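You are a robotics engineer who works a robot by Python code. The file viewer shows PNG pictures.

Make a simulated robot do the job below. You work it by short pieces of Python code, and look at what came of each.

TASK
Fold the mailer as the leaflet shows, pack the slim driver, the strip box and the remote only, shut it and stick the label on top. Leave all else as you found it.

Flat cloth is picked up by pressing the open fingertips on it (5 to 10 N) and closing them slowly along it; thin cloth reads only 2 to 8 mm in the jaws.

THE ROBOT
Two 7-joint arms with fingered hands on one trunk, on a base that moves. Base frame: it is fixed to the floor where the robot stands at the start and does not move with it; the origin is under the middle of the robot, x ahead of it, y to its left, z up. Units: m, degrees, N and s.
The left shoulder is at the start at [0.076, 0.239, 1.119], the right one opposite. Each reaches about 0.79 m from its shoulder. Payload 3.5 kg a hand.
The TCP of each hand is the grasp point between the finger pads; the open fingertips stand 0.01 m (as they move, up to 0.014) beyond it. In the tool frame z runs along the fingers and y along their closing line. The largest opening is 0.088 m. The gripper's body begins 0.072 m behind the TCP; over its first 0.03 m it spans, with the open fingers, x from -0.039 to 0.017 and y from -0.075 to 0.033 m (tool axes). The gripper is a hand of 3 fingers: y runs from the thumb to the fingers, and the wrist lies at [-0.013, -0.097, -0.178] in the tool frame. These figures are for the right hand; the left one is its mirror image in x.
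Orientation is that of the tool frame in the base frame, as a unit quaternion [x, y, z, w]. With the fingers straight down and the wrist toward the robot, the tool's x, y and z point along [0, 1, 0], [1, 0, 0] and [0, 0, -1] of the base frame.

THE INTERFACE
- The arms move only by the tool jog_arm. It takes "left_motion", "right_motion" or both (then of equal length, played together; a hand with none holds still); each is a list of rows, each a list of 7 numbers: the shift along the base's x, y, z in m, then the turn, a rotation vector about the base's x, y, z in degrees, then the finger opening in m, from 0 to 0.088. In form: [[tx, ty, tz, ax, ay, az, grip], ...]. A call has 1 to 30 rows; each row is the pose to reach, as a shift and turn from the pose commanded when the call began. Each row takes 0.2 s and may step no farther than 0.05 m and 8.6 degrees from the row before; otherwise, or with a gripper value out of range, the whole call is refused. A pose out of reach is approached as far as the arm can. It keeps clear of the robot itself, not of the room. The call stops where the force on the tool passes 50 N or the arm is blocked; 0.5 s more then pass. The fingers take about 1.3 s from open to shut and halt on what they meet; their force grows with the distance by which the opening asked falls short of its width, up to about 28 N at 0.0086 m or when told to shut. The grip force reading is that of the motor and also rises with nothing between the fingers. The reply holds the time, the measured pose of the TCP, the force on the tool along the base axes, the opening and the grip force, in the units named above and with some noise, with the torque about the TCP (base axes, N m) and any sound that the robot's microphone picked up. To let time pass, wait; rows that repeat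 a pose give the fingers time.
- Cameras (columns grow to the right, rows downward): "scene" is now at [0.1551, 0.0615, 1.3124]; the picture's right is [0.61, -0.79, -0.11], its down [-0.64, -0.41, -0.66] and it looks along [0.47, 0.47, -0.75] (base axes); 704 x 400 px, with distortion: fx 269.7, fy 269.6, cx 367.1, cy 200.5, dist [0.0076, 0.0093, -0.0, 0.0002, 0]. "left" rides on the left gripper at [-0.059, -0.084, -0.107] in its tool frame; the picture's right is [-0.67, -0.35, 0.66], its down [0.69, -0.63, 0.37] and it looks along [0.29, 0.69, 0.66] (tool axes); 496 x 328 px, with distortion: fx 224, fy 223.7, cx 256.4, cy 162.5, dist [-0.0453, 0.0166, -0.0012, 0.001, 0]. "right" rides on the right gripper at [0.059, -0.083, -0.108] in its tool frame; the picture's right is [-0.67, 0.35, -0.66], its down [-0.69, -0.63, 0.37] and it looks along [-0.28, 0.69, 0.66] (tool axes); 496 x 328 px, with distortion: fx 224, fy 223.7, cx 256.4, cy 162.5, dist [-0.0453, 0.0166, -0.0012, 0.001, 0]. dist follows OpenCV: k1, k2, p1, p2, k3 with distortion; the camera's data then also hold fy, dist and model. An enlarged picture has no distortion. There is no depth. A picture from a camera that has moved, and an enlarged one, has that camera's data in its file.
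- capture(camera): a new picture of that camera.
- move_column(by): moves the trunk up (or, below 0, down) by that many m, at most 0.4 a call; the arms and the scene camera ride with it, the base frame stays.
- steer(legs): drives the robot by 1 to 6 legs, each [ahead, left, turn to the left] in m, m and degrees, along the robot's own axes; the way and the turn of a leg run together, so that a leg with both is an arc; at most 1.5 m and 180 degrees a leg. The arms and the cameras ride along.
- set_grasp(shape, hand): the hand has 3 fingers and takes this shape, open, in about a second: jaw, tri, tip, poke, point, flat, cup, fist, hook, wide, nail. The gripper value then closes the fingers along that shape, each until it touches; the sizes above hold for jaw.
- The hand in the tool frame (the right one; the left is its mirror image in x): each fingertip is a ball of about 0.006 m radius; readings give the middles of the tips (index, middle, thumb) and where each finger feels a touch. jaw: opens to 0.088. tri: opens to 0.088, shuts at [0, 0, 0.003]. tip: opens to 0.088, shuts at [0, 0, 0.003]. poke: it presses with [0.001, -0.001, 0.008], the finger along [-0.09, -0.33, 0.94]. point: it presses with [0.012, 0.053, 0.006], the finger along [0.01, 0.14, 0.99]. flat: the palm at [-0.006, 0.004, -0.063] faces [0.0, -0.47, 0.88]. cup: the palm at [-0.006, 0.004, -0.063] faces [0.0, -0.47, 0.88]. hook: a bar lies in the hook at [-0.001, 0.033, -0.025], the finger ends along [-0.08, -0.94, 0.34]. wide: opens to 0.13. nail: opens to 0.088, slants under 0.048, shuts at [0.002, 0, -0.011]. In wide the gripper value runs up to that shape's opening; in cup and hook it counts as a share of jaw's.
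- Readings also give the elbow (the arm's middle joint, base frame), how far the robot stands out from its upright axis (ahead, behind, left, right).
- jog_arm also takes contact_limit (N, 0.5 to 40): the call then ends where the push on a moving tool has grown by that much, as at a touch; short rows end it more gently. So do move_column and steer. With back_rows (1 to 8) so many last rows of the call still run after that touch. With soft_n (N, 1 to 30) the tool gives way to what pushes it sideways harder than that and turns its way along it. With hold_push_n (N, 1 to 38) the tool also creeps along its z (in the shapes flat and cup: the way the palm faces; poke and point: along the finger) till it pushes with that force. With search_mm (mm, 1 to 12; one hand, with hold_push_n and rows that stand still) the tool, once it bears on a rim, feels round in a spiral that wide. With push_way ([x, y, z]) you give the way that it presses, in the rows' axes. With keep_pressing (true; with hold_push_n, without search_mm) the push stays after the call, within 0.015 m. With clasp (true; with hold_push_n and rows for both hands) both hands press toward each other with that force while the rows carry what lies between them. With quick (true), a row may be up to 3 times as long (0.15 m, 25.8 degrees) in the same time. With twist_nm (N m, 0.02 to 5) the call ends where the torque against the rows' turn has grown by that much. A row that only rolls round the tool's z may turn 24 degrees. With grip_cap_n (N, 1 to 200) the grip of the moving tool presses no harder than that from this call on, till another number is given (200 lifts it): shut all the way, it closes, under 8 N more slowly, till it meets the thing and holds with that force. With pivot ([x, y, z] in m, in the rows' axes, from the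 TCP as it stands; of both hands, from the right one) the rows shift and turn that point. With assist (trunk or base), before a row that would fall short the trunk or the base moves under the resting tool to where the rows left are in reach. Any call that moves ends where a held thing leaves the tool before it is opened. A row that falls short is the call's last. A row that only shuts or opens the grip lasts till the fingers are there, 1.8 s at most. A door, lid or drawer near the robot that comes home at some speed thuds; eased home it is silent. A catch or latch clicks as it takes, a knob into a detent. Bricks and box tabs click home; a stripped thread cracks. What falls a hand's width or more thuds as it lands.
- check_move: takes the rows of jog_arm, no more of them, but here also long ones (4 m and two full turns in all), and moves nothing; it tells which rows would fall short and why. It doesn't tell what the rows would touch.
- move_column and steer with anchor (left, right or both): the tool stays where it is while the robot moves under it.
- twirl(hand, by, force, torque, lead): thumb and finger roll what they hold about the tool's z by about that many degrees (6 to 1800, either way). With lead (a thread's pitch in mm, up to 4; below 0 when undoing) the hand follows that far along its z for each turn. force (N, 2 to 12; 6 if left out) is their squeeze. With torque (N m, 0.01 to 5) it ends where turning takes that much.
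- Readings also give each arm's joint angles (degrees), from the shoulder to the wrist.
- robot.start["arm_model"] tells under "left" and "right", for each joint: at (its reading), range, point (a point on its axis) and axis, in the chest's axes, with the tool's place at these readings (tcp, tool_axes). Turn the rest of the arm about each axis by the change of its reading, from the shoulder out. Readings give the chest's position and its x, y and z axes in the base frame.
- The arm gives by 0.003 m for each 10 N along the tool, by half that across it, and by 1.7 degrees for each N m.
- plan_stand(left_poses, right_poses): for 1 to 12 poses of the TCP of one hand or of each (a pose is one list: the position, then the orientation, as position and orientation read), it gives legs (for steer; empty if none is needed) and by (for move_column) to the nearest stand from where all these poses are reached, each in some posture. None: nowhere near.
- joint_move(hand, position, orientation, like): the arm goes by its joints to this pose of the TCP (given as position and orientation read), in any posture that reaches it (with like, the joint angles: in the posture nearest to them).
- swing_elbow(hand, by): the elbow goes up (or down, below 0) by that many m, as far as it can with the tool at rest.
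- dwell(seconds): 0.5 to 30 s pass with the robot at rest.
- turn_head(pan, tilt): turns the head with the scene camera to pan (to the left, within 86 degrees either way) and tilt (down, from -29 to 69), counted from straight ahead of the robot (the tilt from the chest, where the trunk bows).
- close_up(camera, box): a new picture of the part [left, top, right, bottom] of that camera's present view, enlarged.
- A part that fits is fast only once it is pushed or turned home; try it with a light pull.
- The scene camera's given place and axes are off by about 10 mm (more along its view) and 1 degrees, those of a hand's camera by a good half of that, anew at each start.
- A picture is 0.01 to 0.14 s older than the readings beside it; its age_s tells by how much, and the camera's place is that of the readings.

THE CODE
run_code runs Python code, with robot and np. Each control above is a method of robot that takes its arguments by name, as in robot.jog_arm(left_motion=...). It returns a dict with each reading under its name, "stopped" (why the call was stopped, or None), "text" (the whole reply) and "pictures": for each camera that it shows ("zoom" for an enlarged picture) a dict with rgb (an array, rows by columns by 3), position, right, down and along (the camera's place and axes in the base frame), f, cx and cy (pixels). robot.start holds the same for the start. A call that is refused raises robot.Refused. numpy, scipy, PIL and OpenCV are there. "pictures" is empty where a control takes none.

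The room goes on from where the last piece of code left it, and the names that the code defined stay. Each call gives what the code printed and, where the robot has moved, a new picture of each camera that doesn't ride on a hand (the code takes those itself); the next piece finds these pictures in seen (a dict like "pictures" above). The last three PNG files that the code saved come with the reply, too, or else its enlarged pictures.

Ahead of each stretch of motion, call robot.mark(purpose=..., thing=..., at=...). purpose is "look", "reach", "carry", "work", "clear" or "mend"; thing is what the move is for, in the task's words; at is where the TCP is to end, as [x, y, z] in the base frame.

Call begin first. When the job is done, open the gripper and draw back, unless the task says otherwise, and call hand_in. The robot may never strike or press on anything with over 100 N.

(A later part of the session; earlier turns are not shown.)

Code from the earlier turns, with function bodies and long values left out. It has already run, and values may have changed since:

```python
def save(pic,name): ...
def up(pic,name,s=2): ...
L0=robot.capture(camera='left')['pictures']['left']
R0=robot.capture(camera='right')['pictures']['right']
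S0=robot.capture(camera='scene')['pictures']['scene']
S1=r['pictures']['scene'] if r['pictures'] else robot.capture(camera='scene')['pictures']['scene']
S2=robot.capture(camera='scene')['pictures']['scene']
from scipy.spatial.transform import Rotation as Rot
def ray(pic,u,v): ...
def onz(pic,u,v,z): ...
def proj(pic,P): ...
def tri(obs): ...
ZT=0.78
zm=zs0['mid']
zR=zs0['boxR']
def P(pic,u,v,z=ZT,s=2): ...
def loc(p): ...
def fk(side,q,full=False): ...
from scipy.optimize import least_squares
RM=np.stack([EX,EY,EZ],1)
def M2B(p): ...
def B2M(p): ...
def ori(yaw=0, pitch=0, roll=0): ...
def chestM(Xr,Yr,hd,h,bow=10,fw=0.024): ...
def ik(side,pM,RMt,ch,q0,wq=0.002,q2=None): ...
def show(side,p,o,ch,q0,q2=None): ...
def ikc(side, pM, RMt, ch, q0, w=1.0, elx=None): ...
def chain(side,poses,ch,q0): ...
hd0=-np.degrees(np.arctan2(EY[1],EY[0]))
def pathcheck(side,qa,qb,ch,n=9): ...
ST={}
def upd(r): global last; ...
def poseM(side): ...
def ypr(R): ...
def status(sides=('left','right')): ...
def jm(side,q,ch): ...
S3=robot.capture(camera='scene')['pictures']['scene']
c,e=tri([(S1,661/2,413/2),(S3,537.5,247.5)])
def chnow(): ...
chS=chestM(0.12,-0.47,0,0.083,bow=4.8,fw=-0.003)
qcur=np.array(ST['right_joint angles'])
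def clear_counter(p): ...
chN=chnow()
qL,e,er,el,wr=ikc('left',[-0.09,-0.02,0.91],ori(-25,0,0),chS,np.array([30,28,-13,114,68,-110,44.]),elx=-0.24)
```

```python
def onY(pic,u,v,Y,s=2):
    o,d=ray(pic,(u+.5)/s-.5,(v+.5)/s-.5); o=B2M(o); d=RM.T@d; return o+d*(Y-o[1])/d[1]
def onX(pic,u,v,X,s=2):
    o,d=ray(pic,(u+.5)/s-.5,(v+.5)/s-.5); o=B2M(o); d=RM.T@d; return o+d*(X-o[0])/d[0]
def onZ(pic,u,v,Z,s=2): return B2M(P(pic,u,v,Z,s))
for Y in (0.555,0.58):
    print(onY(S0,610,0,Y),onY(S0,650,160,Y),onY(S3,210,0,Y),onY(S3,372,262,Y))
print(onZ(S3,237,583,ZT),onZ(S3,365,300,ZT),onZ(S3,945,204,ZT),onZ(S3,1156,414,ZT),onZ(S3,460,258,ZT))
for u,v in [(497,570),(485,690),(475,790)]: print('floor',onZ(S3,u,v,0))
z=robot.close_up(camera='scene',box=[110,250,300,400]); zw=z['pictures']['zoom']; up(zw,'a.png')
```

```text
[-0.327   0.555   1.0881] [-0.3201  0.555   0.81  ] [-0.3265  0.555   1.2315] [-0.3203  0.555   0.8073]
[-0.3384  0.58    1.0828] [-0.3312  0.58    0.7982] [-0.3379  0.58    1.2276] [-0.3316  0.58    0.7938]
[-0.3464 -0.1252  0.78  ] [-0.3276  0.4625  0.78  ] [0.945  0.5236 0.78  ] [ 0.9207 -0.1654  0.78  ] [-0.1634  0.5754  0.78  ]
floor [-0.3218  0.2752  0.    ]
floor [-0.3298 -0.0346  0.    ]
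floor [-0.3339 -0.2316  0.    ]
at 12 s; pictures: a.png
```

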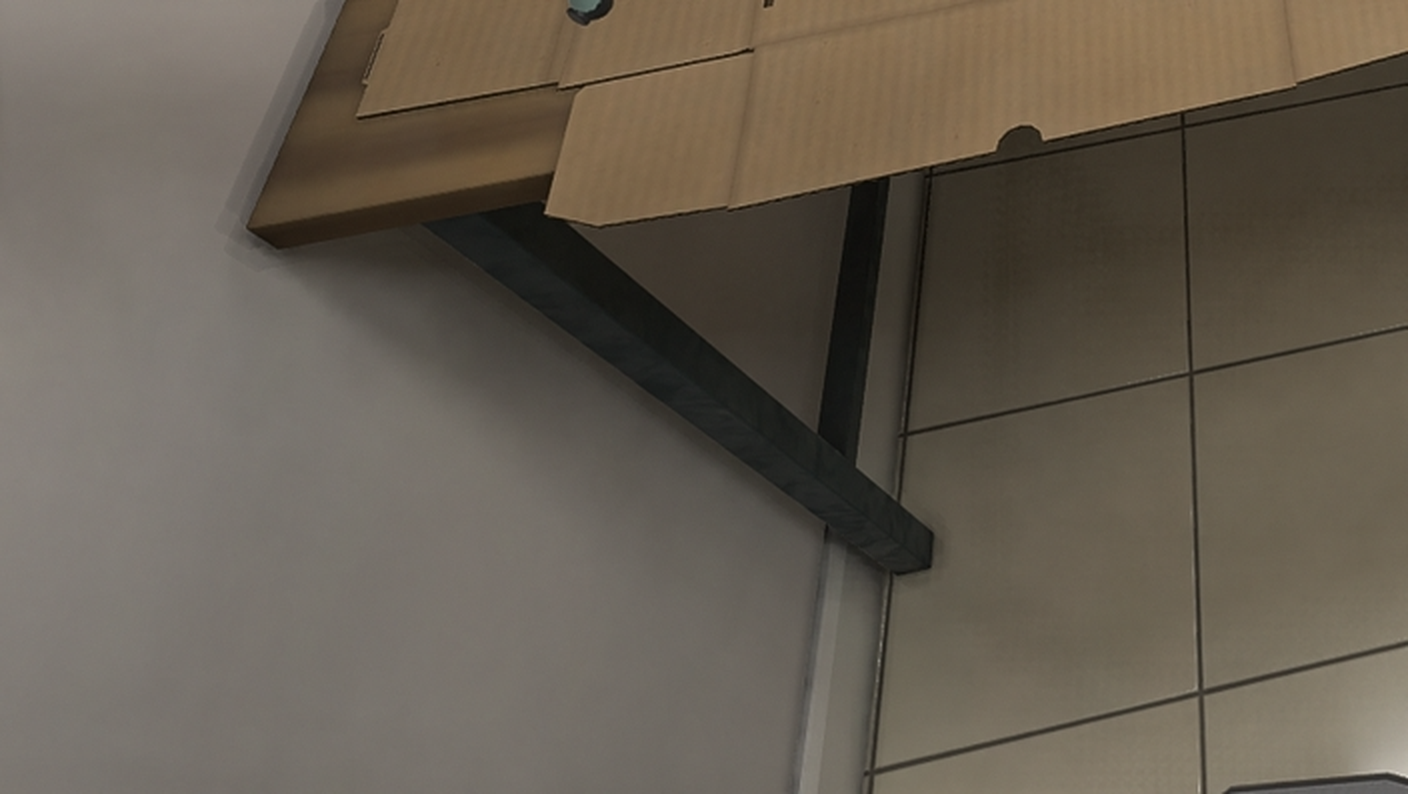

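```python
qa=np.array(ST['left_joint angles']); cp,cR=chN
for p,o in [([-0.09,-0.02,0.91],(-25,0,0)),([-0.05,0.0,0.90],(-25,0,0)),([-0.05,0.02,0.90],(-25,-10,0))]:
  for q2 in (25,15,5):
    q,e,er,el,wr=ik('left',p,ori(*o),chS,np.array([25,q2,-10,114,68,-110,44.]),q2=q2)
    xs=[]
    for s in np.linspace(0,1,11):
        t,R,pp,aa=fk('left',qa+(q-qa)*s,True); xs.append((cR@pp[3]+cp)[0])
    print(p,q2,q.round(0),round(e,3),el.round(2),np.round(xs,3),(cR@t+cp).round(2),(cR@pp[5]+cp).round(2))
```

```text
[-0.09, -0.02, 0.91] 25 [  18.   25.   -6.  119.   66. -107.   35.] 0.0 [-0.24 -0.33  0.94] [-0.298 -0.303 -0.302 -0.295 -0.283 -0.266 -0.244 -0.218 -0.188 -0.155
 -0.12 ] [ 0.15 -0.18  0.91] [ 0.06 -0.23  1.09]
[-0.09, -0.02, 0.91] 15 [  17.   15.    1.  119.   64. -114.   29.] 0.0 [-0.19 -0.33  0.93] [-0.298 -0.303 -0.301 -0.292 -0.276 -0.255 -0.227 -0.195 -0.159 -0.12
 -0.079] [ 0.15 -0.18  0.91] [ 0.06 -0.23  1.09]
[-0.09, -0.02, 0.91] 5 [  18.    5.    7.  119.   61. -120.   23.] 0.0 [-0.14 -0.33  0.92] [-0.298 -0.303 -0.299 -0.287 -0.267 -0.241 -0.207 -0.169 -0.126 -0.081
 -0.035] [ 0.15 -0.18  0.91] [ 0.06 -0.23  1.09]
[-0.05, 0.0, 0.9] 25 [  23.   25.  -14.  114.   61. -102.   39.] 0.0 [-0.23 -0.31  0.95] [-0.298 -0.303 -0.301 -0.294 -0.28  -0.261 -0.237 -0.208 -0.176 -0.14
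 -0.102] [ 0.19 -0.18  0.9 ] [ 0.11 -0.23  1.08]
[-0.05, 0.0, 0.9] 15 [  21.   15.   -7.  114.   58. -108.   32.] 0.0 [-0.18 -0.32  0.93] [-0.298 -0.303 -0.3   -0.29  -0.274 -0.25  -0.221 -0.187 -0.149 -0.108
 -0.065] [ 0.19 -0.18  0.9 ] [ 0.11 -0.23  1.08]
[-0.05, 0.0, 0.9] 5 [  21.    5.    0.  114.   54. -113.   25.] 0.0 [-0.14 -0.32  0.92] [-0.298 -0.303 -0.299 -0.286 -0.265 -0.237 -0.203 -0.163 -0.119 -0.072
 -0.025] [ 0.19 -0.18  0.9 ] [ 0.11 -0.23  1.08]
[-0.05, 0.02, 0.9] 25 [  32.   25.  -16.  103.   69. -113.   45.] 0.0 [-0.22 -0.26  0.97] [-0.298 -0.302 -0.3   -0.29  -0.274 -0.252 -0.224 -0.191 -0.155 -0.115
 -0.073] [ 0.2  -0.16  0.9 ] [ 0.14 -0.19  1.09]
[-0.05, 0.02, 0.9] 15 [  30.   15.   -8.  103.   64. -120.   39.] 0.0 [-0.18 -0.27  0.95] [-0.298 -0.302 -0.299 -0.287 -0.267 -0.241 -0.208 -0.17  -0.128 -0.084
 -0.038] [ 0.2  -0.16  0.9 ] [ 0.14 -0.19  1.09]
[-0.05, 0.02, 0.9] 5 [  30.    5.    1.  103.   58. -126.   32.] 0.0 [-0.13 -0.28  0.94] [-0.298 -0.302 -0.297 -0.282 -0.258 -0.227 -0.188 -0.145 -0.097 -0.048
  0.002] [ 0.2  -0.16  0.9 ] [ 0.14 -0.19  1.09]
at 12 s; pictures: none, as the robot has not moved
```

```python
from scipy.spatial.transform import Slerp
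CMD={}
def sync(sides=('left','right')):
    for s in sides:
        p,R=poseM(s); g=CMD[s][2] if s in CMD else 0.088
        CMD[s]=(p,R,g)
sync()
def W(p=None,o=None,g=None,step=None):
    return dict(p=p,o=o,g=g,step=step)
def expand(side,wps,step,ang):
    p0,R0,g0=CMD[side]; keys=[(p0,R0,g0)]; ts=[0.0]
    for w in wps:
        if not isinstance(w,dict): w=W(*w)
        p=p0 if w['p'] is None else np.array(w['p'],float)
        R=R0 if w['o'] is None else (np.array(w['o']) if np.ndim(w['o'])==2 else ori(*w['o']))
        g=g0 if w['g'] is None else w['g']
        st=w['step'] or step
        d=max(np.linalg.norm(p-p0)/st,np.degrees(Rot.from_matrix(R@R0.T).magnitude())/ang,abs(g-g0)/0.02,1e-3)
        keys.append((p,R,g)); ts.append(ts[-1]+d); p0,R0,g0=p,R,g
    return keys,np.array(ts)
def sample(keys,ts,n,snap):
    if snap:  # every waypoint is a row
        k=np.maximum(1,np.ceil(np.diff(ts)-1e-6)).astype(int)
        while k.sum()<n: k[np.argmax(np.diff(ts)/k)]+=1
        tt=np.concatenate([np.linspace(ts[i],ts[i+1],k[i]+1)[1:] for i in range(len(k))])
    else: tt=np.linspace(0,ts[-1],n+1)[1:]
    sl=Slerp(ts,Rot.from_matrix([k_[1] for k_ in keys])); Pk=np.array([k_[0] for k_ in keys]); G=np.array([k_[2] for k_ in keys])
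    tt=np.clip(tt,0,ts[-1])
    return [(np.array([np.interp(t,ts,Pk[:,i]) for i in range(3)]),sl(t).as_matrix(),float(np.interp(t,ts,G))) for t in tt]
def plan(left=None,right=None,step=0.04,ang=8,snap=True,hold=0):
    ex_={s:expand(s,w,step,ang) for s,w in (('left',left),('right',right)) if w}
    n=max(int(np.maximum(1,np.ceil(np.diff(ts)-1e-6)).sum()) if snap else int(np.ceil(ts[-1]-1e-6)) for k,ts in ex_.values())
    out={s:sample(k,ts,max(n,1),snap) for s,(k,ts) in ex_.items()}
    for s in out: out[s]+= [out[s][-1]]*hold
    return out
def torows(side,seq):
    p0,R0,_=CMD[side]
    return [[*map(float,RM@(p-p0)),*map(float,RM@Rot.from_matrix(R@R0.T).as_rotvec(degrees=True)),float(min(max(g,0),0.13))] for p,R,g in seq]
def play(seqs,quiet=False,**kw):
    n=len(next(iter(seqs.values())))
    nc=int(np.ceil(n/30)); size=int(np.ceil(n/nc))
    for i in range(0,n,size):
        args={s+'_motion':torows(s,q[i:i+size]) for s,q in seqs.items()}
        r=upd(robot.jog_arm(**args,**kw))
        for s,q in seqs.items(): CMD[s]=q[min(i+size,n)-1]
        if r['stopped'] or 'hold_push_n' in kw or 'soft_n' in kw:
            sync(list(seqs))
        if r['stopped'] or 'short' in r['text']: break
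    if not quiet: status(list(seqs))
    return r
def go(left=None,right=None,step=0.04,ang=8,snap=True,hold=0,quiet=False,**kw):
    return play(plan(left,right,step,ang,snap,hold),quiet,**kw)
def chk(left=None,right=None,step=0.04,ang=8):
    seqs=plan(left,right,step,ang); n=len(next(iter(seqs.values())))
    idx=np.unique(np.linspace(0,n-1,min(n,30)).round().astype(int))
    print(robot.check_move(**{s+'_motion':torows(s,[q[i] for i in idx]) for s,q in seqs.items()})['text'])
def mark(purpose,thing,p): robot.mark(purpose=purpose,thing=thing,at=[float(x) for x in M2B(p)])
mark('reach','mailer',[0.15,-0.18,0.91])
go(left=[W([0.02,-0.13,0.95])],step=0.035)
```

```text
t 13.2 stopped: stopped in row 2 (left hand): the arm was blocked; the commanded pose is now the measured one
left p [-0.06   -0.1555  0.9707] ypr [-27.6   0.1   0.2] F [ 0.6 -0.2  0.4] w 0.0877 gf 0.0 el [-0.3  -0.39  1.31] q [ 24 113 -46 128  64 -33  67]
at 13 s; pictures: scene
```

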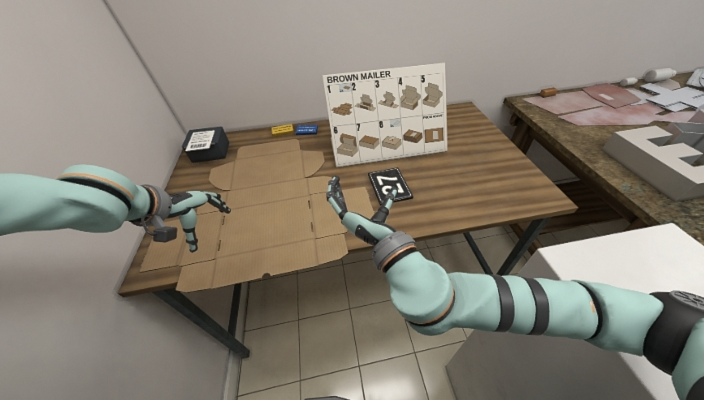

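```python
print(last['text']); print(B2M(ST['left_elbow']))
```

```text
time_s: 13.2
left_position: [0.3845, 0.4093, 0.9707]
left_orientation: [0.721, 0.693, 0.002, -0.001]
left_force: [0.1, -0.6, 0.4]
left_moment: [0.0, -0.01, -0.04]
left_width: 0.0877
left_gripper_force: 0.0
left_shape: jaw
left_fingertips: [[-0.0052, 0.0492, 0.002], [0.0086, 0.0503, 0.0034], [0.0001, -0.0498, 0.0005]]
left_joint angles: [24.0, 112.7, -45.5, 128.1, 63.9, -33.3, 66.9]
left_elbow: [0.067, 0.5207, 1.3062]
right_position: [0.4533, 0.1004, 1.0786]
right_orientation: [-0.006, 0.662, 0.08, 0.745]
right_force: [-0.8, 0.2, -0.1]
right_moment: [-0.02, -0.02, 0.0]
right_width: 0.0878
right_gripper_force: 0.0
right_shape: jaw
right_fingertips: [[0.0059, 0.0484, 0.0023], [-0.0087, 0.0496, 0.0026], [0.0005, -0.05, 0.001]]
right_joint angles: [60.1, 27.6, -76.3, 117.8, -22.7, -64.3, 20.2]
right_elbow: [0.3055, -0.3058, 1.0576]
left joints allow a turn about the tool's z of: [0.0, -70.0]
the left forearm leant on something, up to 33 N
trunk travel left (down, up): [-0.281, 0.174]
robot x, y, heading: [-0.0006, 0.0014, 0.1]
stands out: [0.469, 0.23, 0.598, 0.359]
chest position: [-0.004, 0.0013, 1.205]
chest axes: [[0.9965, -0.0001, -0.0833], [0.0, 1.0, -0.0012], [0.0833, 0.0012, 0.9965]]
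head pan, tilt: [11.9, 42.0]
stops so far: 3
stopped in row 2 (left hand): the arm was blocked; the commanded pose is now the measured one
[-0.2967 -0.3947  1.3062]
at 13 s; pictures: none, as the robot has not moved
```

```python
def rob():
    x,y,h=ST['robot x, y, heading']; p=B2M([x,y,0]); return np.array([p[0],p[1],h+hd0])
def drive(X,Y,hd,**kw):
    c=rob(); th=np.radians(hd-c[2]); a=np.radians(90+c[2])
    d=np.array([[np.cos(a),np.sin(a)],[-np.sin(a),np.cos(a)]])@np.array([X-c[0],Y-c[1]])
    if abs(th)>1e-4:
        V=np.array([[np.sin(th)/th,-(1-np.cos(th))/th],[(1-np.cos(th))/th,np.sin(th)/th]]); d=np.linalg.solve(V,d)
    r=upd(robot.steer(legs=[[float(d[0]),float(d[1]),float(np.degrees(th))]],**kw)); sync(); print('robot',rob()); return r
_status=status
def status(sides=('left','right')):
    _status(sides)
    for l in last['text'].split('\n'):
        if 'leant' in l or 'bump' in l: print('  >>',l)
mark('mend','left forearm off the wall',[-0.005,0.02,0.97])
drive(0.20,-0.50,rob()[2]); status()
```

```text
robot [  0.2031  -0.4997 -25.4797]
t 15.4 stopped: None
left p [-0.0023  0.0225  0.971 ] ypr [-27.6  -0.    0.2] F [0.4 0.  0.1] w 0.0877 gf 0.1 el [-0.24 -0.22  1.31] q [ 24 113 -46 128  64 -33  67]
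right p [ 0.3044 -0.0487  1.0781] ypr [-70.5 142.2 -81. ] F [-0.5 -1.2  0.2] w 0.0878 gf 0.0 el [ 0.61 -0.35  1.06] q [ 60  28 -76 118 -23 -64  20]
at 15 s; pictures: scene
```

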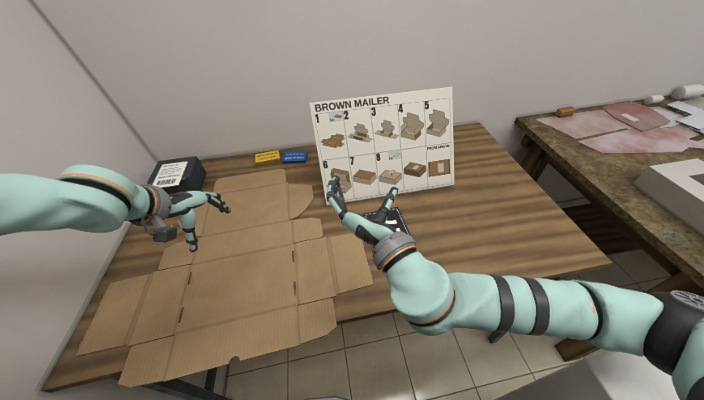

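```python
S4=robot.capture(camera='scene')['pictures']['scene']
z4={nm:robot.close_up(camera='scene',box=b)['pictures']['zoom'] for nm,b in dict(front=[70,230,380,400],right=[240,200,400,350],leaf=[300,80,470,215]).items()}
chN=chnow(); chS=chestM(0.13,-0.48,0,0.083,bow=4.8,fw=-0.003)
qL,e,er,el,wr=ik('left',[-0.07,-0.01,0.90],ori(-25,0,0),chS,np.array([25,20,-10,114,68,-110,44.]),q2=20);print(qL.round(0),e,er,el,wr)
pathcheck('left',np.array(ST['left_joint angles']),qL,chN,6)
mark('reach','mailer',[-0.07,-0.01,0.90])
jm('left',qL,chN); sync(); status()
```

```text
[  20.   20.   -5.  114.   62. -106.   30.] 2.0399110494447702e-08 9.51936232817324e-06 [-0.2011 -0.3303  0.9371] [-0.1224 -0.0925  1.0778]
0.0 tcp [-0.    0.02  0.97] wr [-0.06 -0.06  1.15] el [-0.24 -0.22  1.31]
0.2 tcp [0.06 0.03 0.95] wr [-0.01 -0.05  1.12] el [-0.24 -0.18  1.22]
0.4 tcp [0.12 0.04 0.94] wr [ 0.04 -0.04  1.11] el [-0.22 -0.16  1.13]
0.6 tcp [0.16 0.04 0.93] wr [ 0.08 -0.04  1.1 ] el [-0.17 -0.17  1.05]
0.8 tcp [0.2  0.03 0.92] wr [ 0.11 -0.04  1.09] el [-0.11 -0.19  0.98]
1.0 tcp [0.22 0.01 0.9 ] wr [ 0.14 -0.04  1.08] el [-0.03 -0.22  0.94]
t 18.5 stopped: None
left p [0.2228 0.0117 0.8999] ypr [-50.5   0.1  -0.1] F [-0.5  0.6  0.5] w 0.0877 gf 0.1 el [-0.04 -0.22  0.94] q [  20   20   -5  114   62 -106   31]
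right p [ 0.3066 -0.0503  1.0781] ypr [-71.3 142.8 -80.9] F [-0.9 -0.3 -0.2] w 0.0878 gf 0.1 el [ 0.61 -0.36  1.06] q [ 60  28 -76 118 -23 -64  20]
at 19 s; pictures: scene, 038_zoom.png, 039_zoom.png, 040_zoom.png
```

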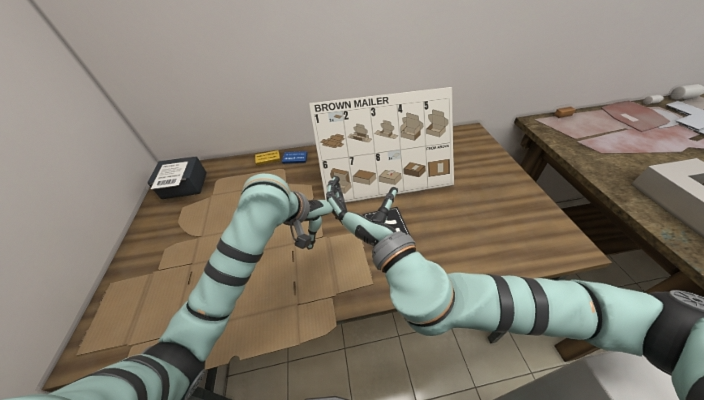

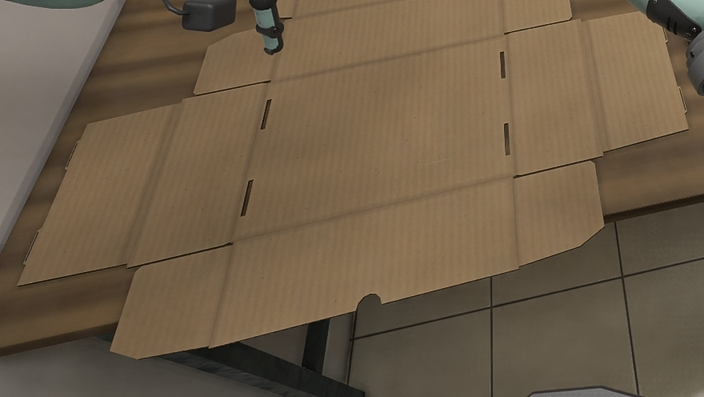

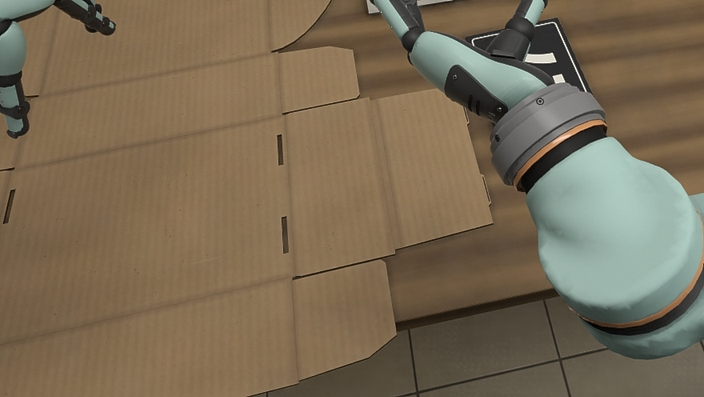

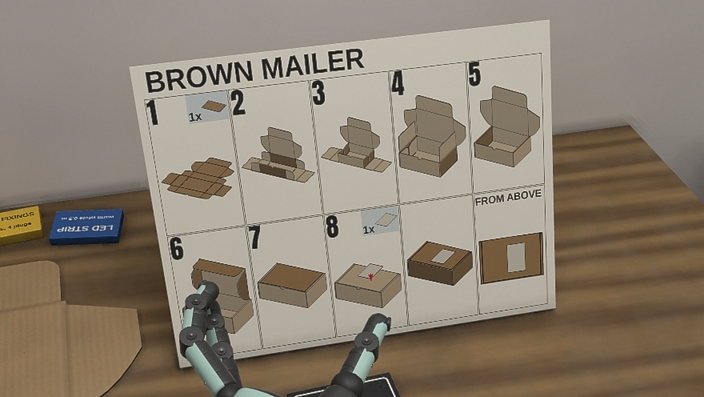

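```python
drive(0.13,-0.49,0); status()
chN=chnow()
qR,e,er,el,wr=ikc('right',[0.10,-0.15,0.88],ori(30,20,0),chN,np.array([16,13,-56,125,13,-90,66.]));print(qR.round(0),e,er,el,wr)
pathcheck('right',np.array(ST['right_joint angles']),qR,chN,6)
print(ST['stands out'])
```

```text
robot [ 0.1266 -0.4883  0.1203]
t 20.3 stopped: None
left p [-0.0721 -0.0202  0.9003] ypr [-24.9   0.2  -0. ] F [ 0.2 -1.1  0.8] w 0.0877 gf 0.1 el [-0.2  -0.34  0.94] q [  20   20   -5  114   62 -106   31]
right p [ 0.0307 -0.039   1.0786] ypr [-44.3 141.6 -80.9] F [-0.2  0.4 -0.4] w 0.0878 gf 0.0 el [ 0.43 -0.18  1.06] q [ 60  28 -76 118 -23 -64  20]
[ 17.  19. -58. 126.   9. -83.  65.] 5.275525795003462e-06 0.0001940548868803151 [ 0.4422 -0.3686  0.9206] [ 0.1869 -0.2753  1.0138]
0.0 tcp [ 0.03 -0.04  1.08] wr [ 0.15 -0.2   1.06] el [ 0.44 -0.18  1.06]
0.2 tcp [ 0.05 -0.05  1.04] wr [ 0.15 -0.22  1.05] el [ 0.44 -0.21  1.02]
0.4 tcp [ 0.06 -0.06  0.99] wr [ 0.16 -0.24  1.04] el [ 0.44 -0.24  0.99]
0.6 tcp [ 0.08 -0.09  0.95] wr [ 0.17 -0.25  1.03] el [ 0.44 -0.28  0.96]
0.8 tcp [ 0.09 -0.12  0.91] wr [ 0.18 -0.26  1.02] el [ 0.44 -0.32  0.94]
1.0 tcp [ 0.1  -0.15  0.88] wr [ 0.19 -0.28  1.01] el [ 0.44 -0.37  0.92]
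[0.536, 0.252, 0.397, 0.361]
at 20 s; pictures: scene
```

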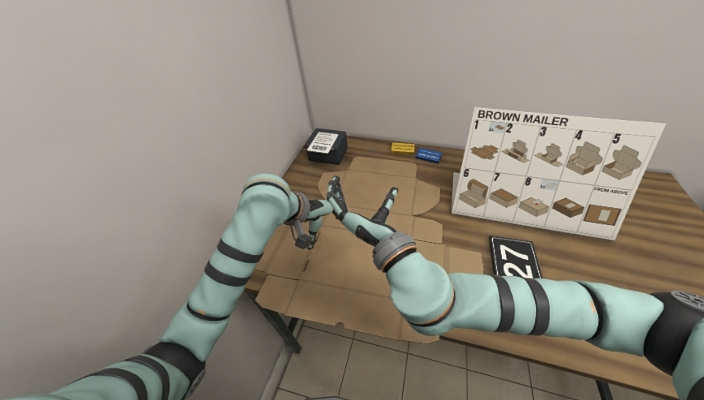

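```python
mark('reach','mailer front wall',[0.10,-0.15,0.88])
jm('right',qR,chN); sync(); 
upd(robot.set_grasp(shape='nail',hand='right')); status(); print(last['text'])
S5=robot.capture(camera='scene')['pictures']['scene']
R5=robot.capture(camera='right')['pictures']['right']; up(R5,'b.png')
L5=robot.capture(camera='left')['pictures']['left']; up(L5,'c.png')
z5=robot.close_up(camera='scene',box=[240,215,500,362])['pictures']['zoom']; up(z5,'a.png')
```

```text
t 23.5 stopped: None
left p [-0.0734 -0.0208  0.9   ] ypr [-24.9   0.1  -0.1] F [ 0.7  0.  -0.2] w 0.0877 gf 0.1 el [-0.21 -0.34  0.94] q [  20   20   -5  114   62 -106   31]
right p [ 0.0997 -0.15    0.88  ] ypr [29.9 20.   0.1] F [ 0.3 -0.4  0.4] w 0.0879 gf 0.0 el [ 0.44 -0.38  0.92] q [ 14  18 -56 127   9 -82  61]
time_s: 23.5
left_position: [0.5005, 0.4792, 0.9]
left_orientation: [0.704, 0.71, 0.0, 0.001]
left_force: [0.3, -0.6, -0.2]
left_moment: [-0.02, 0.01, -0.01]
left_width: 0.0877
left_gripper_force: 0.1
left_shape: jaw
left_fingertips: [[-0.0052, 0.0492, 0.002], [0.0086, 0.0503, 0.0034], [0.0001, -0.0498, 0.0005]]
left_joint angles: [20.1, 20.2, -5.1, 114.3, 62.1, -106.4, 31.0]
left_elbow: [0.1555, 0.4627, 0.9364]
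right_position: [0.458, 0.2674, 0.88]
right_orientation: [0.294, 0.94, 0.166, 0.051]
right_force: [-0.2, -0.4, 0.4]
right_moment: [0.03, -0.01, 0.03]
right_width: 0.0879
right_gripper_force: 0.0
right_shape: nail
right_fingertips: [[-0.0001, 0.0487, 0.0019], [-0.0083, -0.0027, -0.0354], [0.0005, -0.05, 0.001]]
right_joint angles: [14.4, 17.9, -55.5, 127.0, 9.0, -82.1, 60.6]
right_elbow: [0.3919, -0.1386, 0.9152]
trunk travel left (down, up): [-0.281, 0.174]
robot x, y, heading: [0.1638, 0.0979, 25.4]
stands out: [0.536, 0.252, 0.398, 0.377]
chest position: [0.1586, 0.0931, 1.2044]
chest axes: [[0.8993, 0.4294, -0.0831], [-0.4309, 0.9024, -0.0005], [0.0748, 0.0362, 0.9965]]
head pan, tilt: [11.9, 42.0]
stops so far: 3
at 23 s; pictures: scene, b.png, c.png, a.png
```

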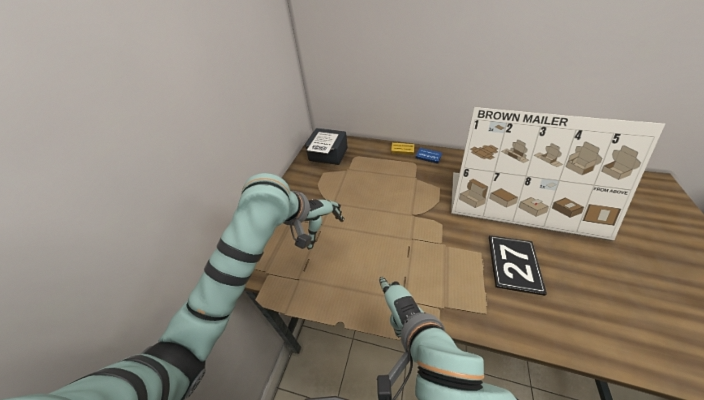

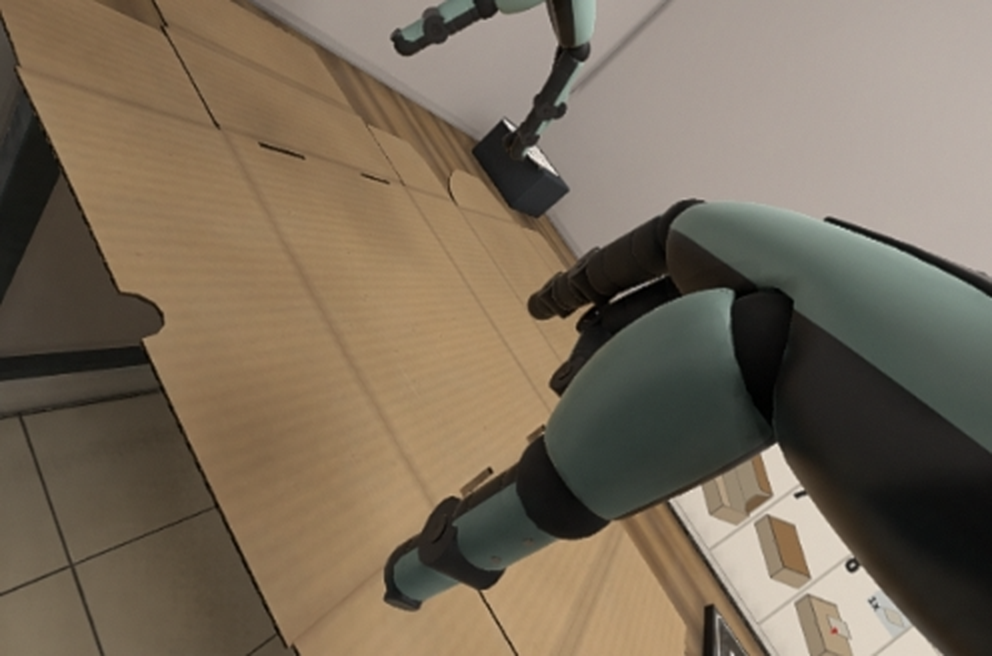

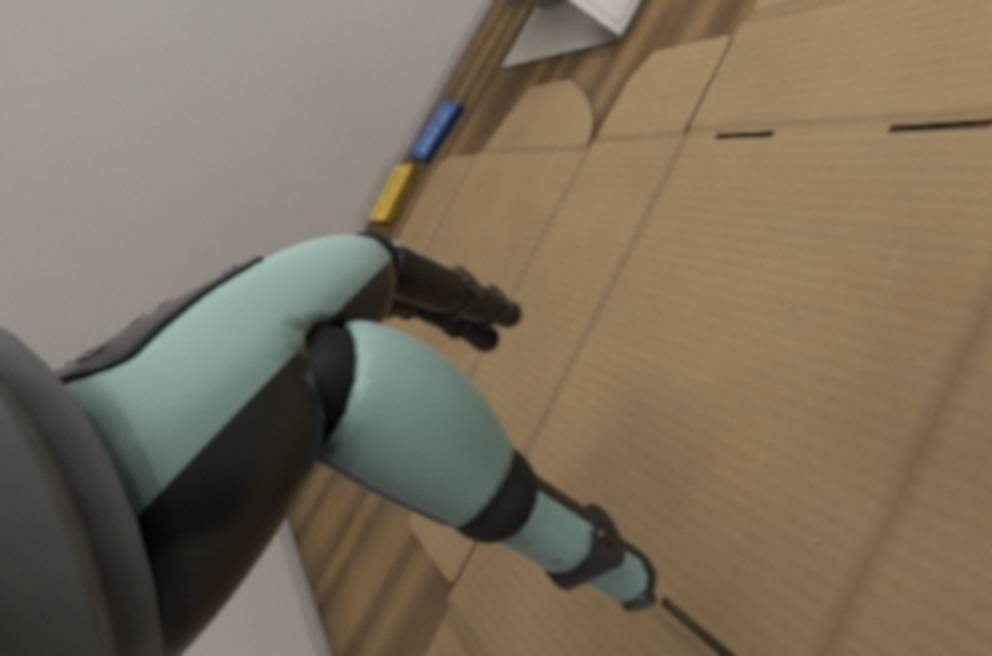

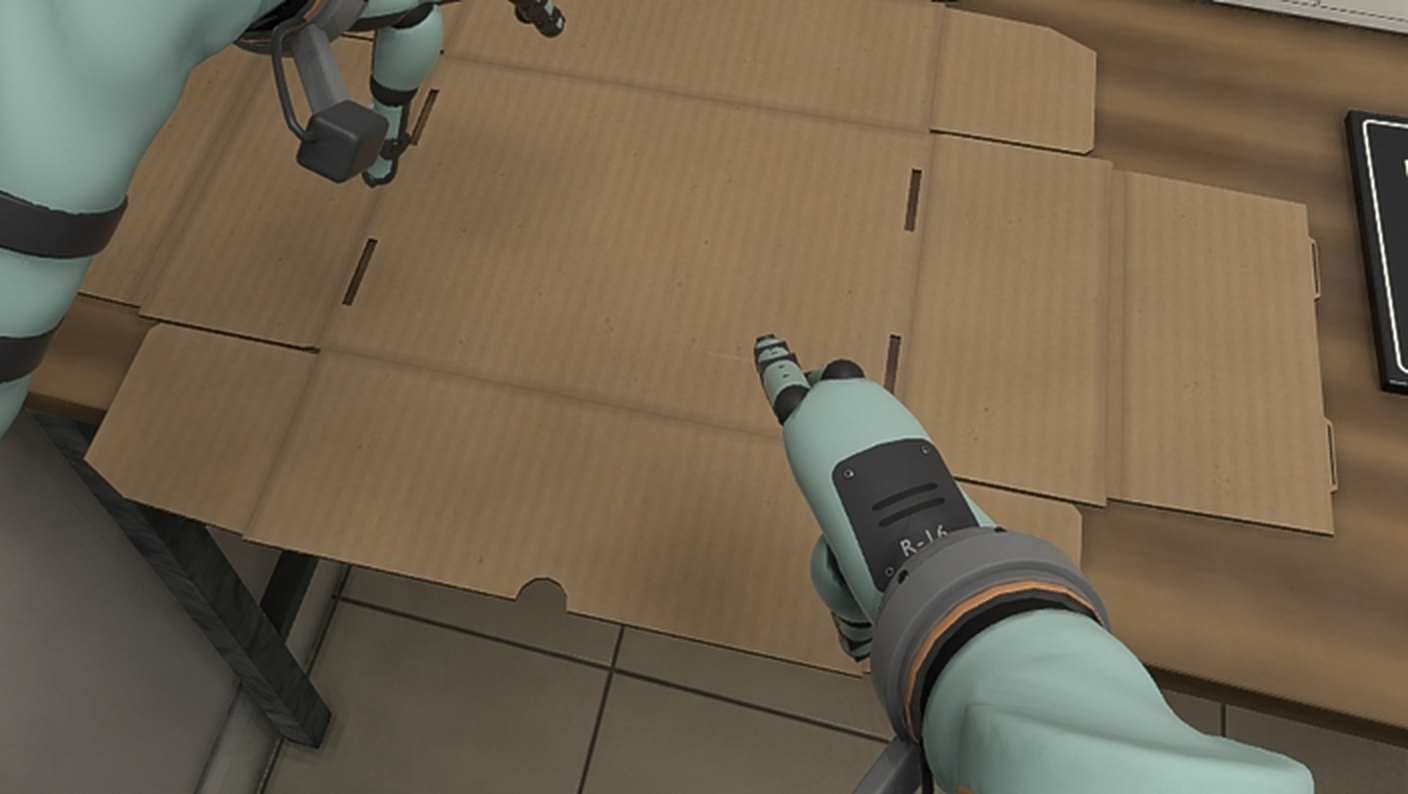

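```python
def tcp_for(tip,o,off): return np.array(tip,float)-ori(*o)@np.array(off)
def tipsM(side):
    p,R=poseM(side); return np.array([p+R@np.array(t) for t in ST[side+'_fingertips']])
oL=(-25,-10,0)
pL=tcp_for([-0.06,0.055,0.808],oL,[0,0.021,0.004])
mark('reach','mailer base',pL-[0,0,0.02])
go(left=[W(pL,oL,0.03)],right=[W([0.07,-0.185,0.815],(25,20,0),0.036)],step=0.03,hold=1)
print(ST['left_fingertips'],ST['right_fingertips'])
R6=robot.capture(camera='right')['pictures']['right']
r=go(left=[W(pL-[0,0,0.04])],step=0.004,contact_limit=7)
print(tipsM('left')); print(r['text'])
L6=robot.capture(camera='left')['pictures']['left']
S6=robot.capture(camera='scene')['pictures']['scene']
up(R6,'a.png'); up(L6,'b.png')
z=robot.close_up(camera='right',box=[170,120,350,270])['pictures']['zoom']; up(z,'c.png')
```

```text
t 25.6 stopped: None
left p [-0.0684  0.0366  0.8171] ypr [-25.   -9.8  -0.2] F [0.1 0.3 0. ] w 0.0306 gf 0.1 el [-0.18 -0.29  0.95] q [ 30  18 -10  85  55 -95  21]
right p [ 0.0693 -0.1861  0.8148] ypr [25.2 19.7 -0. ] F [1.3 0.2 0.5] w 0.0368 gf 0.2 el [ 0.41 -0.42  0.91] q [  8  13 -64 115 -11 -76  70]
[[-0.0058, 0.0206, 0.0033], [0.0093, 0.0206, 0.0038], [0.0007, -0.0215, 0.0019]] [[0.0009, 0.0242, -0.0108], [-0.0079, -0.003, -0.0403], [0.0008, -0.0256, -0.0118]]
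t 27.6 stopped: stopped in row 8 (left hand): the force on the tool changed by as much as was asked; the commanded pose now lies on the row's line, as far along as the tool got
left p [-0.0686  0.0393  0.7973] ypr [-25.   -9.7  -0.2] F [-0.1  0.6  1.8] w 0.0296 gf 0.0 el [-0.18 -0.29  0.95] q [ 30  18 -11  82  53 -90  18]
  > left_touch: [[-0.0085, 0.022, 0.0101], -, -]
[[-0.0563  0.056   0.7898]
 [-0.0685  0.061   0.7904]
 [-0.0786  0.0193  0.798 ]]
time_s: 27.6
left_position: [0.5569, 0.5006, 0.7973]
left_orientation: [0.702, 0.707, -0.061, -0.058]
left_force: [0.5, 0.3, 1.8]
left_moment: [-0.01, -0.09, -0.01]
left_width: 0.0296
left_gripper_force: 0.0
left_shape: jaw
left_fingertips: [[-0.0041, 0.0213, 0.004], [0.0091, 0.0205, 0.0035], [0.0006, -0.0222, 0.0031]]
left_touch: [[-0.0085, 0.022, 0.0101], -, -]
left_joint angles: [29.9, 17.5, -11.0, 82.0, 52.8, -89.8, 18.4]
left_elbow: [0.2089, 0.4595, 0.9524]
right_position: [0.4125, 0.2794, 0.8147]
right_orientation: [0.332, 0.928, 0.161, 0.058]
right_force: [0.5, 0.0, 0.5]
right_moment: [-0.01, -0.02, 0.03]
right_width: 0.0366
right_gripper_force: 0.1
right_shape: nail
right_fingertips: [[0.0009, 0.0242, -0.0108], [-0.0079, -0.003, -0.0403], [0.0008, -0.0256, -0.0118]]
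right_joint angles: [8.3, 12.9, -64.4, 115.2, -10.8, -75.7, 70.0]
right_elbow: [0.343, -0.1265, 0.9031]
left joints allow a turn about the tool's z of: [70.0, -120.0]
trunk travel left (down, up): [-0.281, 0.173]
robot x, y, heading: [0.1638, 0.0979, 25.4]
stands out: [0.587, 0.252, 0.376, 0.347]
chest position: [0.1596, 0.0923, 1.2055]
chest axes: [[0.8993, 0.4294, -0.0826], [-0.4309, 0.9024, -0.0004], [0.0744, 0.0359, 0.9966]]
head pan, tilt: [11.9, 42.0]
stops so far: 3
stopped in row 8 (left hand): the force on the tool changed by as much as was asked; the commanded pose now lies on the row's line, as far along as the tool got
at 28 s; pictures: scene, a.png, b.png, c.png
```

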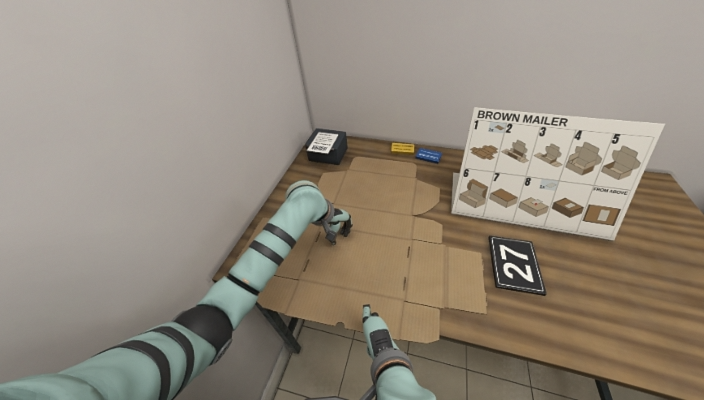

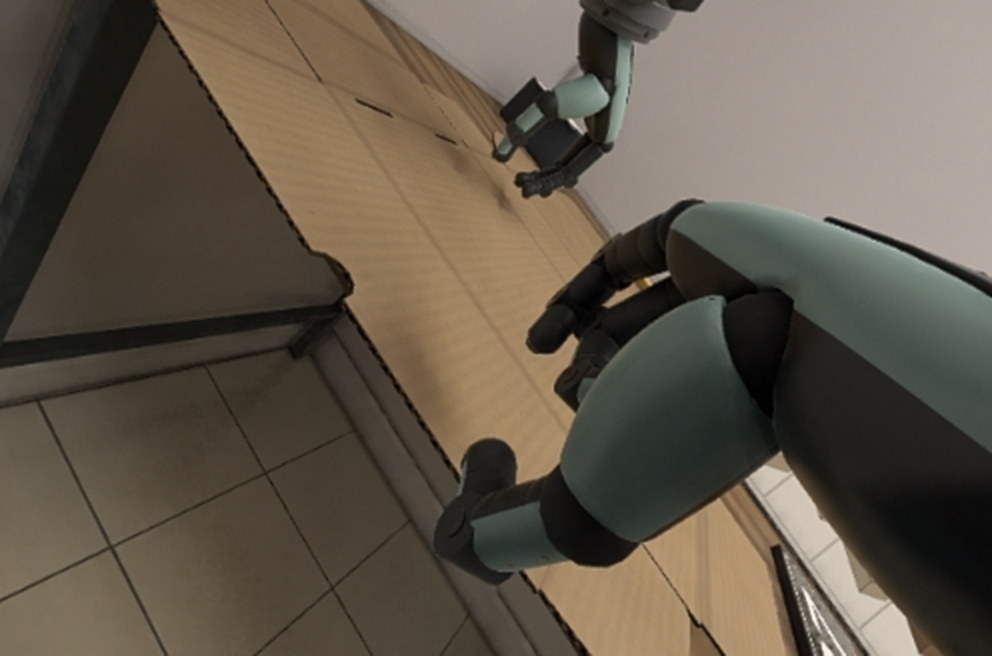

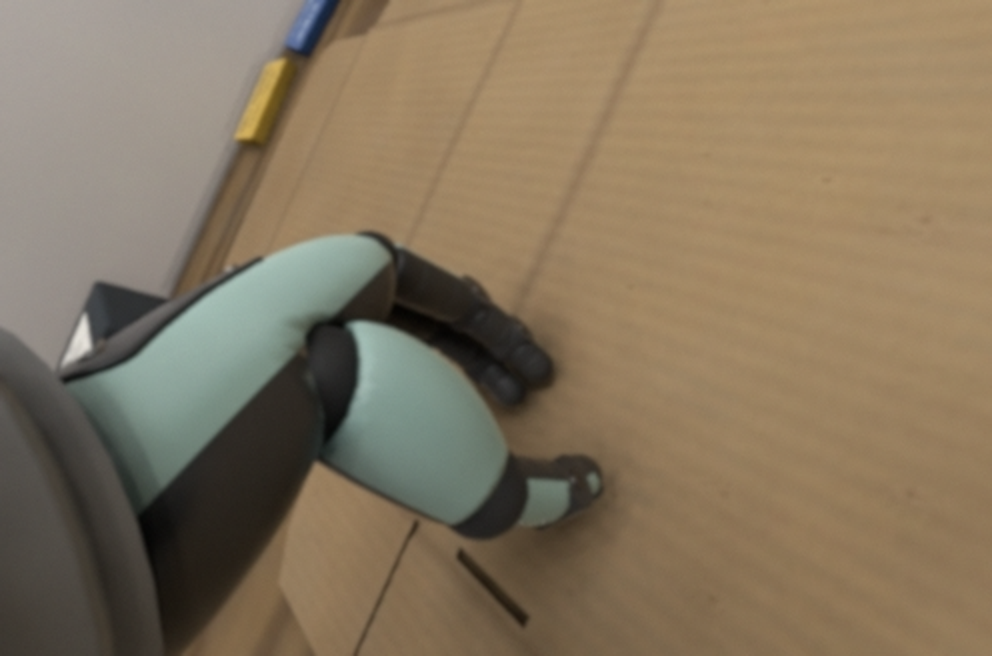

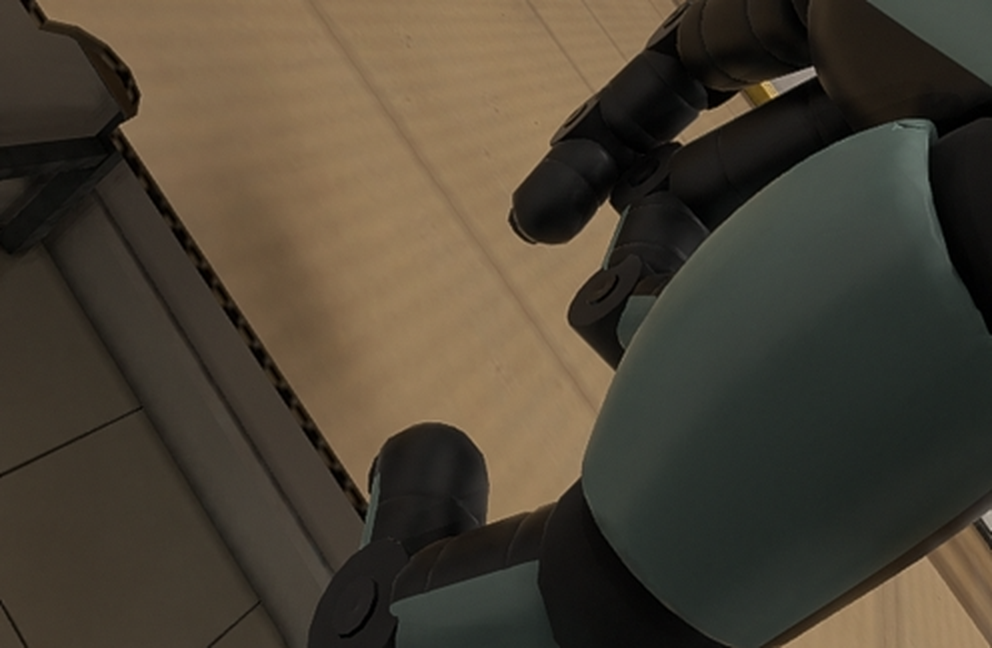

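```python
ZC=0.7835
obs=[]
def add(pic,cam,s,**k):
    for n,(u,v) in k.items(): obs.append((pic,cam,n,(u+.5)/s-.5,(v+.5)/s-.5))
add(zm,'scene',2,A=(218,524),B=(938,597),C=(357,213),D=(980,253),E=(503,735),I=(137,715),RFb=(937,467),RFf=(928,542),RBb=(961,293),RBf=(953,356),LFb=(278,409),LFf=(250,476),LBb=(346,253),LBf=(323,309))
add(zR,'scene',2,F=(953,566),G=(918,224),H=(655,551),J=(347,738))
add(z5,'scene',2,A=(318,350),C=(443,52),D=(932,130),E=(543,578),F=(1333,533),G=(1306,205),H=(1105,504),I=(244,538),J=(862,675),RBb=(916,170),RBf=(909,231),LFb=(372,239),LFf=(347,304),LBb=(435,90),RFb=(896,336))
add(z4['front'],'scene',1,A=(232,243),B=(515,176),E=(369,294),I=(208,348),J=(518,269),F=(689,130),H=(603,156))
add(R5,'right',2,E=(164,322),A=(218,127),I=(20,68),J=(293,648),LFb=(304,157),LFf=(260,144),LBf=(362,175),LBb=(389,182))
add(R0,'right',2,F=(333,267),H=(177,213))
add(R6,'right',2,A=(322,82),LFf=(357,99),LFb=(391,114))
add(L5,'left',2,D=(686,133),RBb=(717,136),RBf=(772,133),RFb=(890,129))
add(L0,'left',2,B=(738,110),D=(556,128),E=(771,326),RBb=(570,132),RBf=(598,128),RFb=(654,125),RFf=(697,120),J=(896,101))
add(L6,'left',2,LFb=(460,553),LFf=(524,622))
names=sorted({o[2] for o in obs})
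CAL={c:np.zeros(6) for c in ('scene','left','right')}
def corr(pic,c6):
    A=np.stack([pic['right'],pic['down'],pic['along']],1)
    U,_,Vt=np.linalg.svd(A); A=U@Vt
    A2=A@Rot.from_rotvec(c6[3:]).as_matrix()
    q=dict(pic); q['position']=np.array(pic['position'])+A@c6[:3]; q['right'],q['down'],q['along']=A2.T
    return q
x0=np.concatenate([np.zeros(18)]+[B2M(onz(*[(o[0],o[3],o[4]) for o in obs if o[2]==n][0],ZC))[:2] for n in names])
def res(x,det=False):
    c=dict(scene=x[:6],left=x[6:12],right=x[12:18]); pt={n:x[18+2*i:20+2*i] for i,n in enumerate(names)}
    e=[]
    for pic,cam,n,u,v in obs:
        d=proj(corr(pic,c[cam]),M2B([*pt[n],ZC]))[0]-[u,v]
        sig=max(0.8,pic['f']*0.002)
        if det: print(cam,n,d.round(1))
        e+=list(d/sig)
    e+=list(x[:3]/0.007)+list(x[3:6]/0.012)
    for k in (6,12): e+=list(x[k:k+3]/0.004)+list(x[k+3:k+6]/0.007)
    return np.array(e)
s=least_squares(res,x0,loss='soft_l1'); x=s.x
print('rms',np.sqrt(np.mean(s.fun**2)))
for i,c in enumerate(('scene','left','right')):
    CAL[c]=x[6*i:6*i+6]; print(c,CAL[c][:3]*1000,np.degrees(CAL[c][3:]))
PT={n:x[18+2*i:20+2*i] for i,n in enumerate(names)}
for n in names: print(n,PT[n])
cov=np.linalg.inv(s.jac.T@s.jac); print(np.sqrt(np.diag(cov))[18:24])
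big=[(o[1],o[2],np.round(s.fun[2*i:2*i+2],1)) for i,o in enumerate(obs) if np.abs(s.fun[2*i:2*i+2]).max()>1.5]; print(big)
```

```text
rms 5.923361432461165
scene [ 6.9194  4.789  -0.7529] [ 0.2959 -0.7762 -0.3168]
left [38.6621 70.3186  2.0195] [  7.0648  -2.7126 -14.005 ]
right [ 1.1995 -1.6798  9.5779] [-1.4607  0.3935  0.3268]
A [-0.1342 -0.0954]
B [ 0.1307 -0.0923]
C [-0.1355  0.0829]
D [0.1265 0.0856]
E [-0.002  -0.1711]
F [ 0.3113 -0.0843]
G [0.3103 0.0781]
H [ 0.22   -0.0913]
I [-0.1319 -0.1812]
J [ 0.1298 -0.1806]
LBb [-0.1315  0.0577]
LBf [-0.1304  0.0233]
LFb [-0.1325 -0.0336]
LFf [-0.1331 -0.0594]
RBb [0.1217 0.059 ]
RBf [0.1229 0.0232]
RFb [ 0.1234 -0.034 ]
RFf [ 0.1244 -0.0636]
[0.0022 0.0017 0.002  0.0017 0.0028 0.0025]
[('scene', 'RFf', array([ 0.2, -2.8])), ('scene', 'LFf', array([ 0.2, -5.2])), ('scene', 'J', array([0.7, 1.8])), ('scene', 'LFf', array([ 0.7, -7.3])), ('right', 'E', array([-0.2, -3.8])), ('right', 'LFf', array([7.8, 0.8])), ('right', 'LFf', array([5. , 2.2])), ('left', 'D', array([-0.1, -1.5])), ('left', 'RBb', array([-2.8, -1.2])), ('left', 'RBf', array([-5.9, -1. ])), ('left', 'RFb', array([-15.1,  -0.8])), ('left', 'B', array([0.5, 2.5])), ('left', 'D', array([14.1,  0. ])), ('left', 'E', array([-29.8, -28.9])), ('left', 'RBb', array([13.9, -1. ])), ('left', 'RBf', array([12.8, -0. ])), ('left', 'RFb', array([ 8.6, -0.2])), ('left', 'J', array([-6.6,  2.4])), ('left', 'LFf', array([ 0.1, 20.3]))]
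at 28 s; pictures: none, as the robot has not moved
```

```python
for n in ('LBb','LBf','LFb','LFf'): print(n,proj(L6,M2B([*PT[n],ZC]))*2)
obs=[o for o in obs if o[0] is not L6]
add(L6,'left',2,LBb=(460,553),LBf=(524,622))
s=least_squares(res,x0,loss='soft_l1'); x=s.x
print('rms',np.sqrt(np.mean(s.fun**2)))
for i,c in enumerate(('scene','left','right')):
    CAL[c]=x[6*i:6*i+6]; print(c,CAL[c][:3]*1000,np.degrees(CAL[c][3:]))
PT={n:x[18+2*i:20+2*i] for i,n in enumerate(names)}
for n in names: print(n,PT[n])
big=[(o[1],o[2],np.round(s.fun[2*i:2*i+2],1)) for i,o in enumerate(obs) if np.abs(s.fun[2*i:2*i+2]).max()>1.5]; print(big)
```

```text
LBb [[434.88   537.4565]]
LBf [[496.3896 598.6562]]
LFb [[641.8276 762.4616]]
LFf [[746.2687 881.6786]]
rms 0.694130414291568
scene [2.283  0.5231 0.6627] [-0.1632 -0.3825 -0.3908]
left [-5.6319 -2.9167  3.921 ] [ 0.3021 -0.3362  0.0465]
right [ 1.0467 -2.9253 11.6062] [-1.6087  0.1372  0.1691]
A [-0.133  -0.0966]
B [ 0.1308 -0.0943]
C [-0.1332  0.0799]
D [0.1285 0.0815]
E [-0.0024 -0.1709]
F [ 0.3113 -0.085 ]
G [0.3109 0.0766]
H [ 0.22  -0.092]
I [-0.1313 -0.1813]
J [ 0.1285 -0.1797]
LBb [-0.129   0.0542]
LBf [-0.1292  0.0204]
LFb [-0.1298 -0.0368]
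LFf [-0.1291 -0.0715]
RBb [0.1237 0.0569]
RBf [0.1245 0.0224]
RFb [ 0.1244 -0.0343]
RFf [ 0.1249 -0.0689]
[('right', 'E', array([-0.2, -3.6]))]
at 28 s; pictures: none, as the robot has not moved
```

```python
obs=[o for o in obs if not(o[1]=='right' and o[2]=='E')]
s=least_squares(res,x0,loss='soft_l1'); x=s.x
for i,c in enumerate(('scene','left','right')):
    CAL[c]=x[6*i:6*i+6]; print(c,CAL[c][:3]*1000,np.degrees(CAL[c][3:]))
PT={n:x[18+2*i:20+2*i] for i,n in enumerate(names)}
print({n:PT[n].round(4) for n in 'ABCDIJ'})
def cap(cam): return corr(robot.capture(camera=cam)['pictures'][cam],CAL[cam])
def zoom(cam,box): return corr(robot.close_up(camera=cam,box=[int(b) for b in box])['pictures']['zoom'],CAL[cam])
TH=np.array([0.0008,-0.0256,-0.0118])
YF=-0.0955
def fw_tip(th,X=0.055,r=0.077,n=0.008):
    t=np.radians(th); return np.array([X,YF-r*np.cos(t)-n*np.sin(t),0.782+r*np.sin(t)-n*np.cos(t)])
o0=(25,30,0)
t0=fw_tip(0)+[0,0,-0.003]
wp=[W(tcp_for(t0+[0,-0.025,0.018],o0,TH),o0),W(tcp_for(t0+[0,-0.022,0],o0,TH),o0),W(tcp_for(t0,o0,TH),o0,step=0.012)]
arc=[W(tcp_for(fw_tip(a),(25,30-a*0.3,0),TH),(25,30-a*0.3,0)) for a in range(0,106,15)]
chk(right=wp+arc)
mark('reach','mailer front wall',wp[-1]['p'])
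go(left=[W(CMD['left'][0]+[0,0,-0.003])],right=wp,step=0.02,hold=2)
print(tipsM('right'))
R7=cap('right'); up(R7,'a.png')
```

```text
scene [2.0731 1.1154 0.5263] [-0.133  -0.4053 -0.417 ]
left [-6.0094 -2.0665  3.6281] [ 0.3379 -0.2809  0.0171]
right [ 0.679  -0.0659 12.1619] [-1.1263  0.0776  0.373 ]
{'A': array([-0.1332, -0.097 ]), 'B': array([ 0.1304, -0.0945]), 'C': array([-0.1337,  0.0795]), 'D': array([0.1281, 0.0812]), 'I': array([-0.1312, -0.1818]), 'J': array([ 0.1285, -0.18  ])}
every row is in reach
right fingertips at the last pose, as now bent (base frame): [[0.529, 0.374, 0.856], [0.52, 0.348, 0.885], [0.498, 0.336, 0.858]]
t 29.3 stopped: None
left p [-0.069   0.0384  0.7966] ypr [-24.9  -9.2  -0.3] F [-0.7  1.   8.6] w 0.031 gf 0.1 el [-0.18 -0.29  0.95] q [ 30  18 -11  82  52 -89  18]
right p [ 0.0435 -0.1492  0.7727] ypr [24.9 29.5  0.1] F [0.1 0.4 0.1] w 0.0366 gf 0.1 el [ 0.4  -0.4   0.91] q [ 13  11 -67  98 -31 -60  85]
  > left_touch: [[-0.0079, 0.0221, 0.01], [0.0066, 0.0193, 0.0102], -]
[[ 0.0361 -0.1353  0.794 ]
 [ 0.0602 -0.1663  0.8063]
 [ 0.0546 -0.175   0.7703]]
at 29 s; pictures: scene, a.png
```

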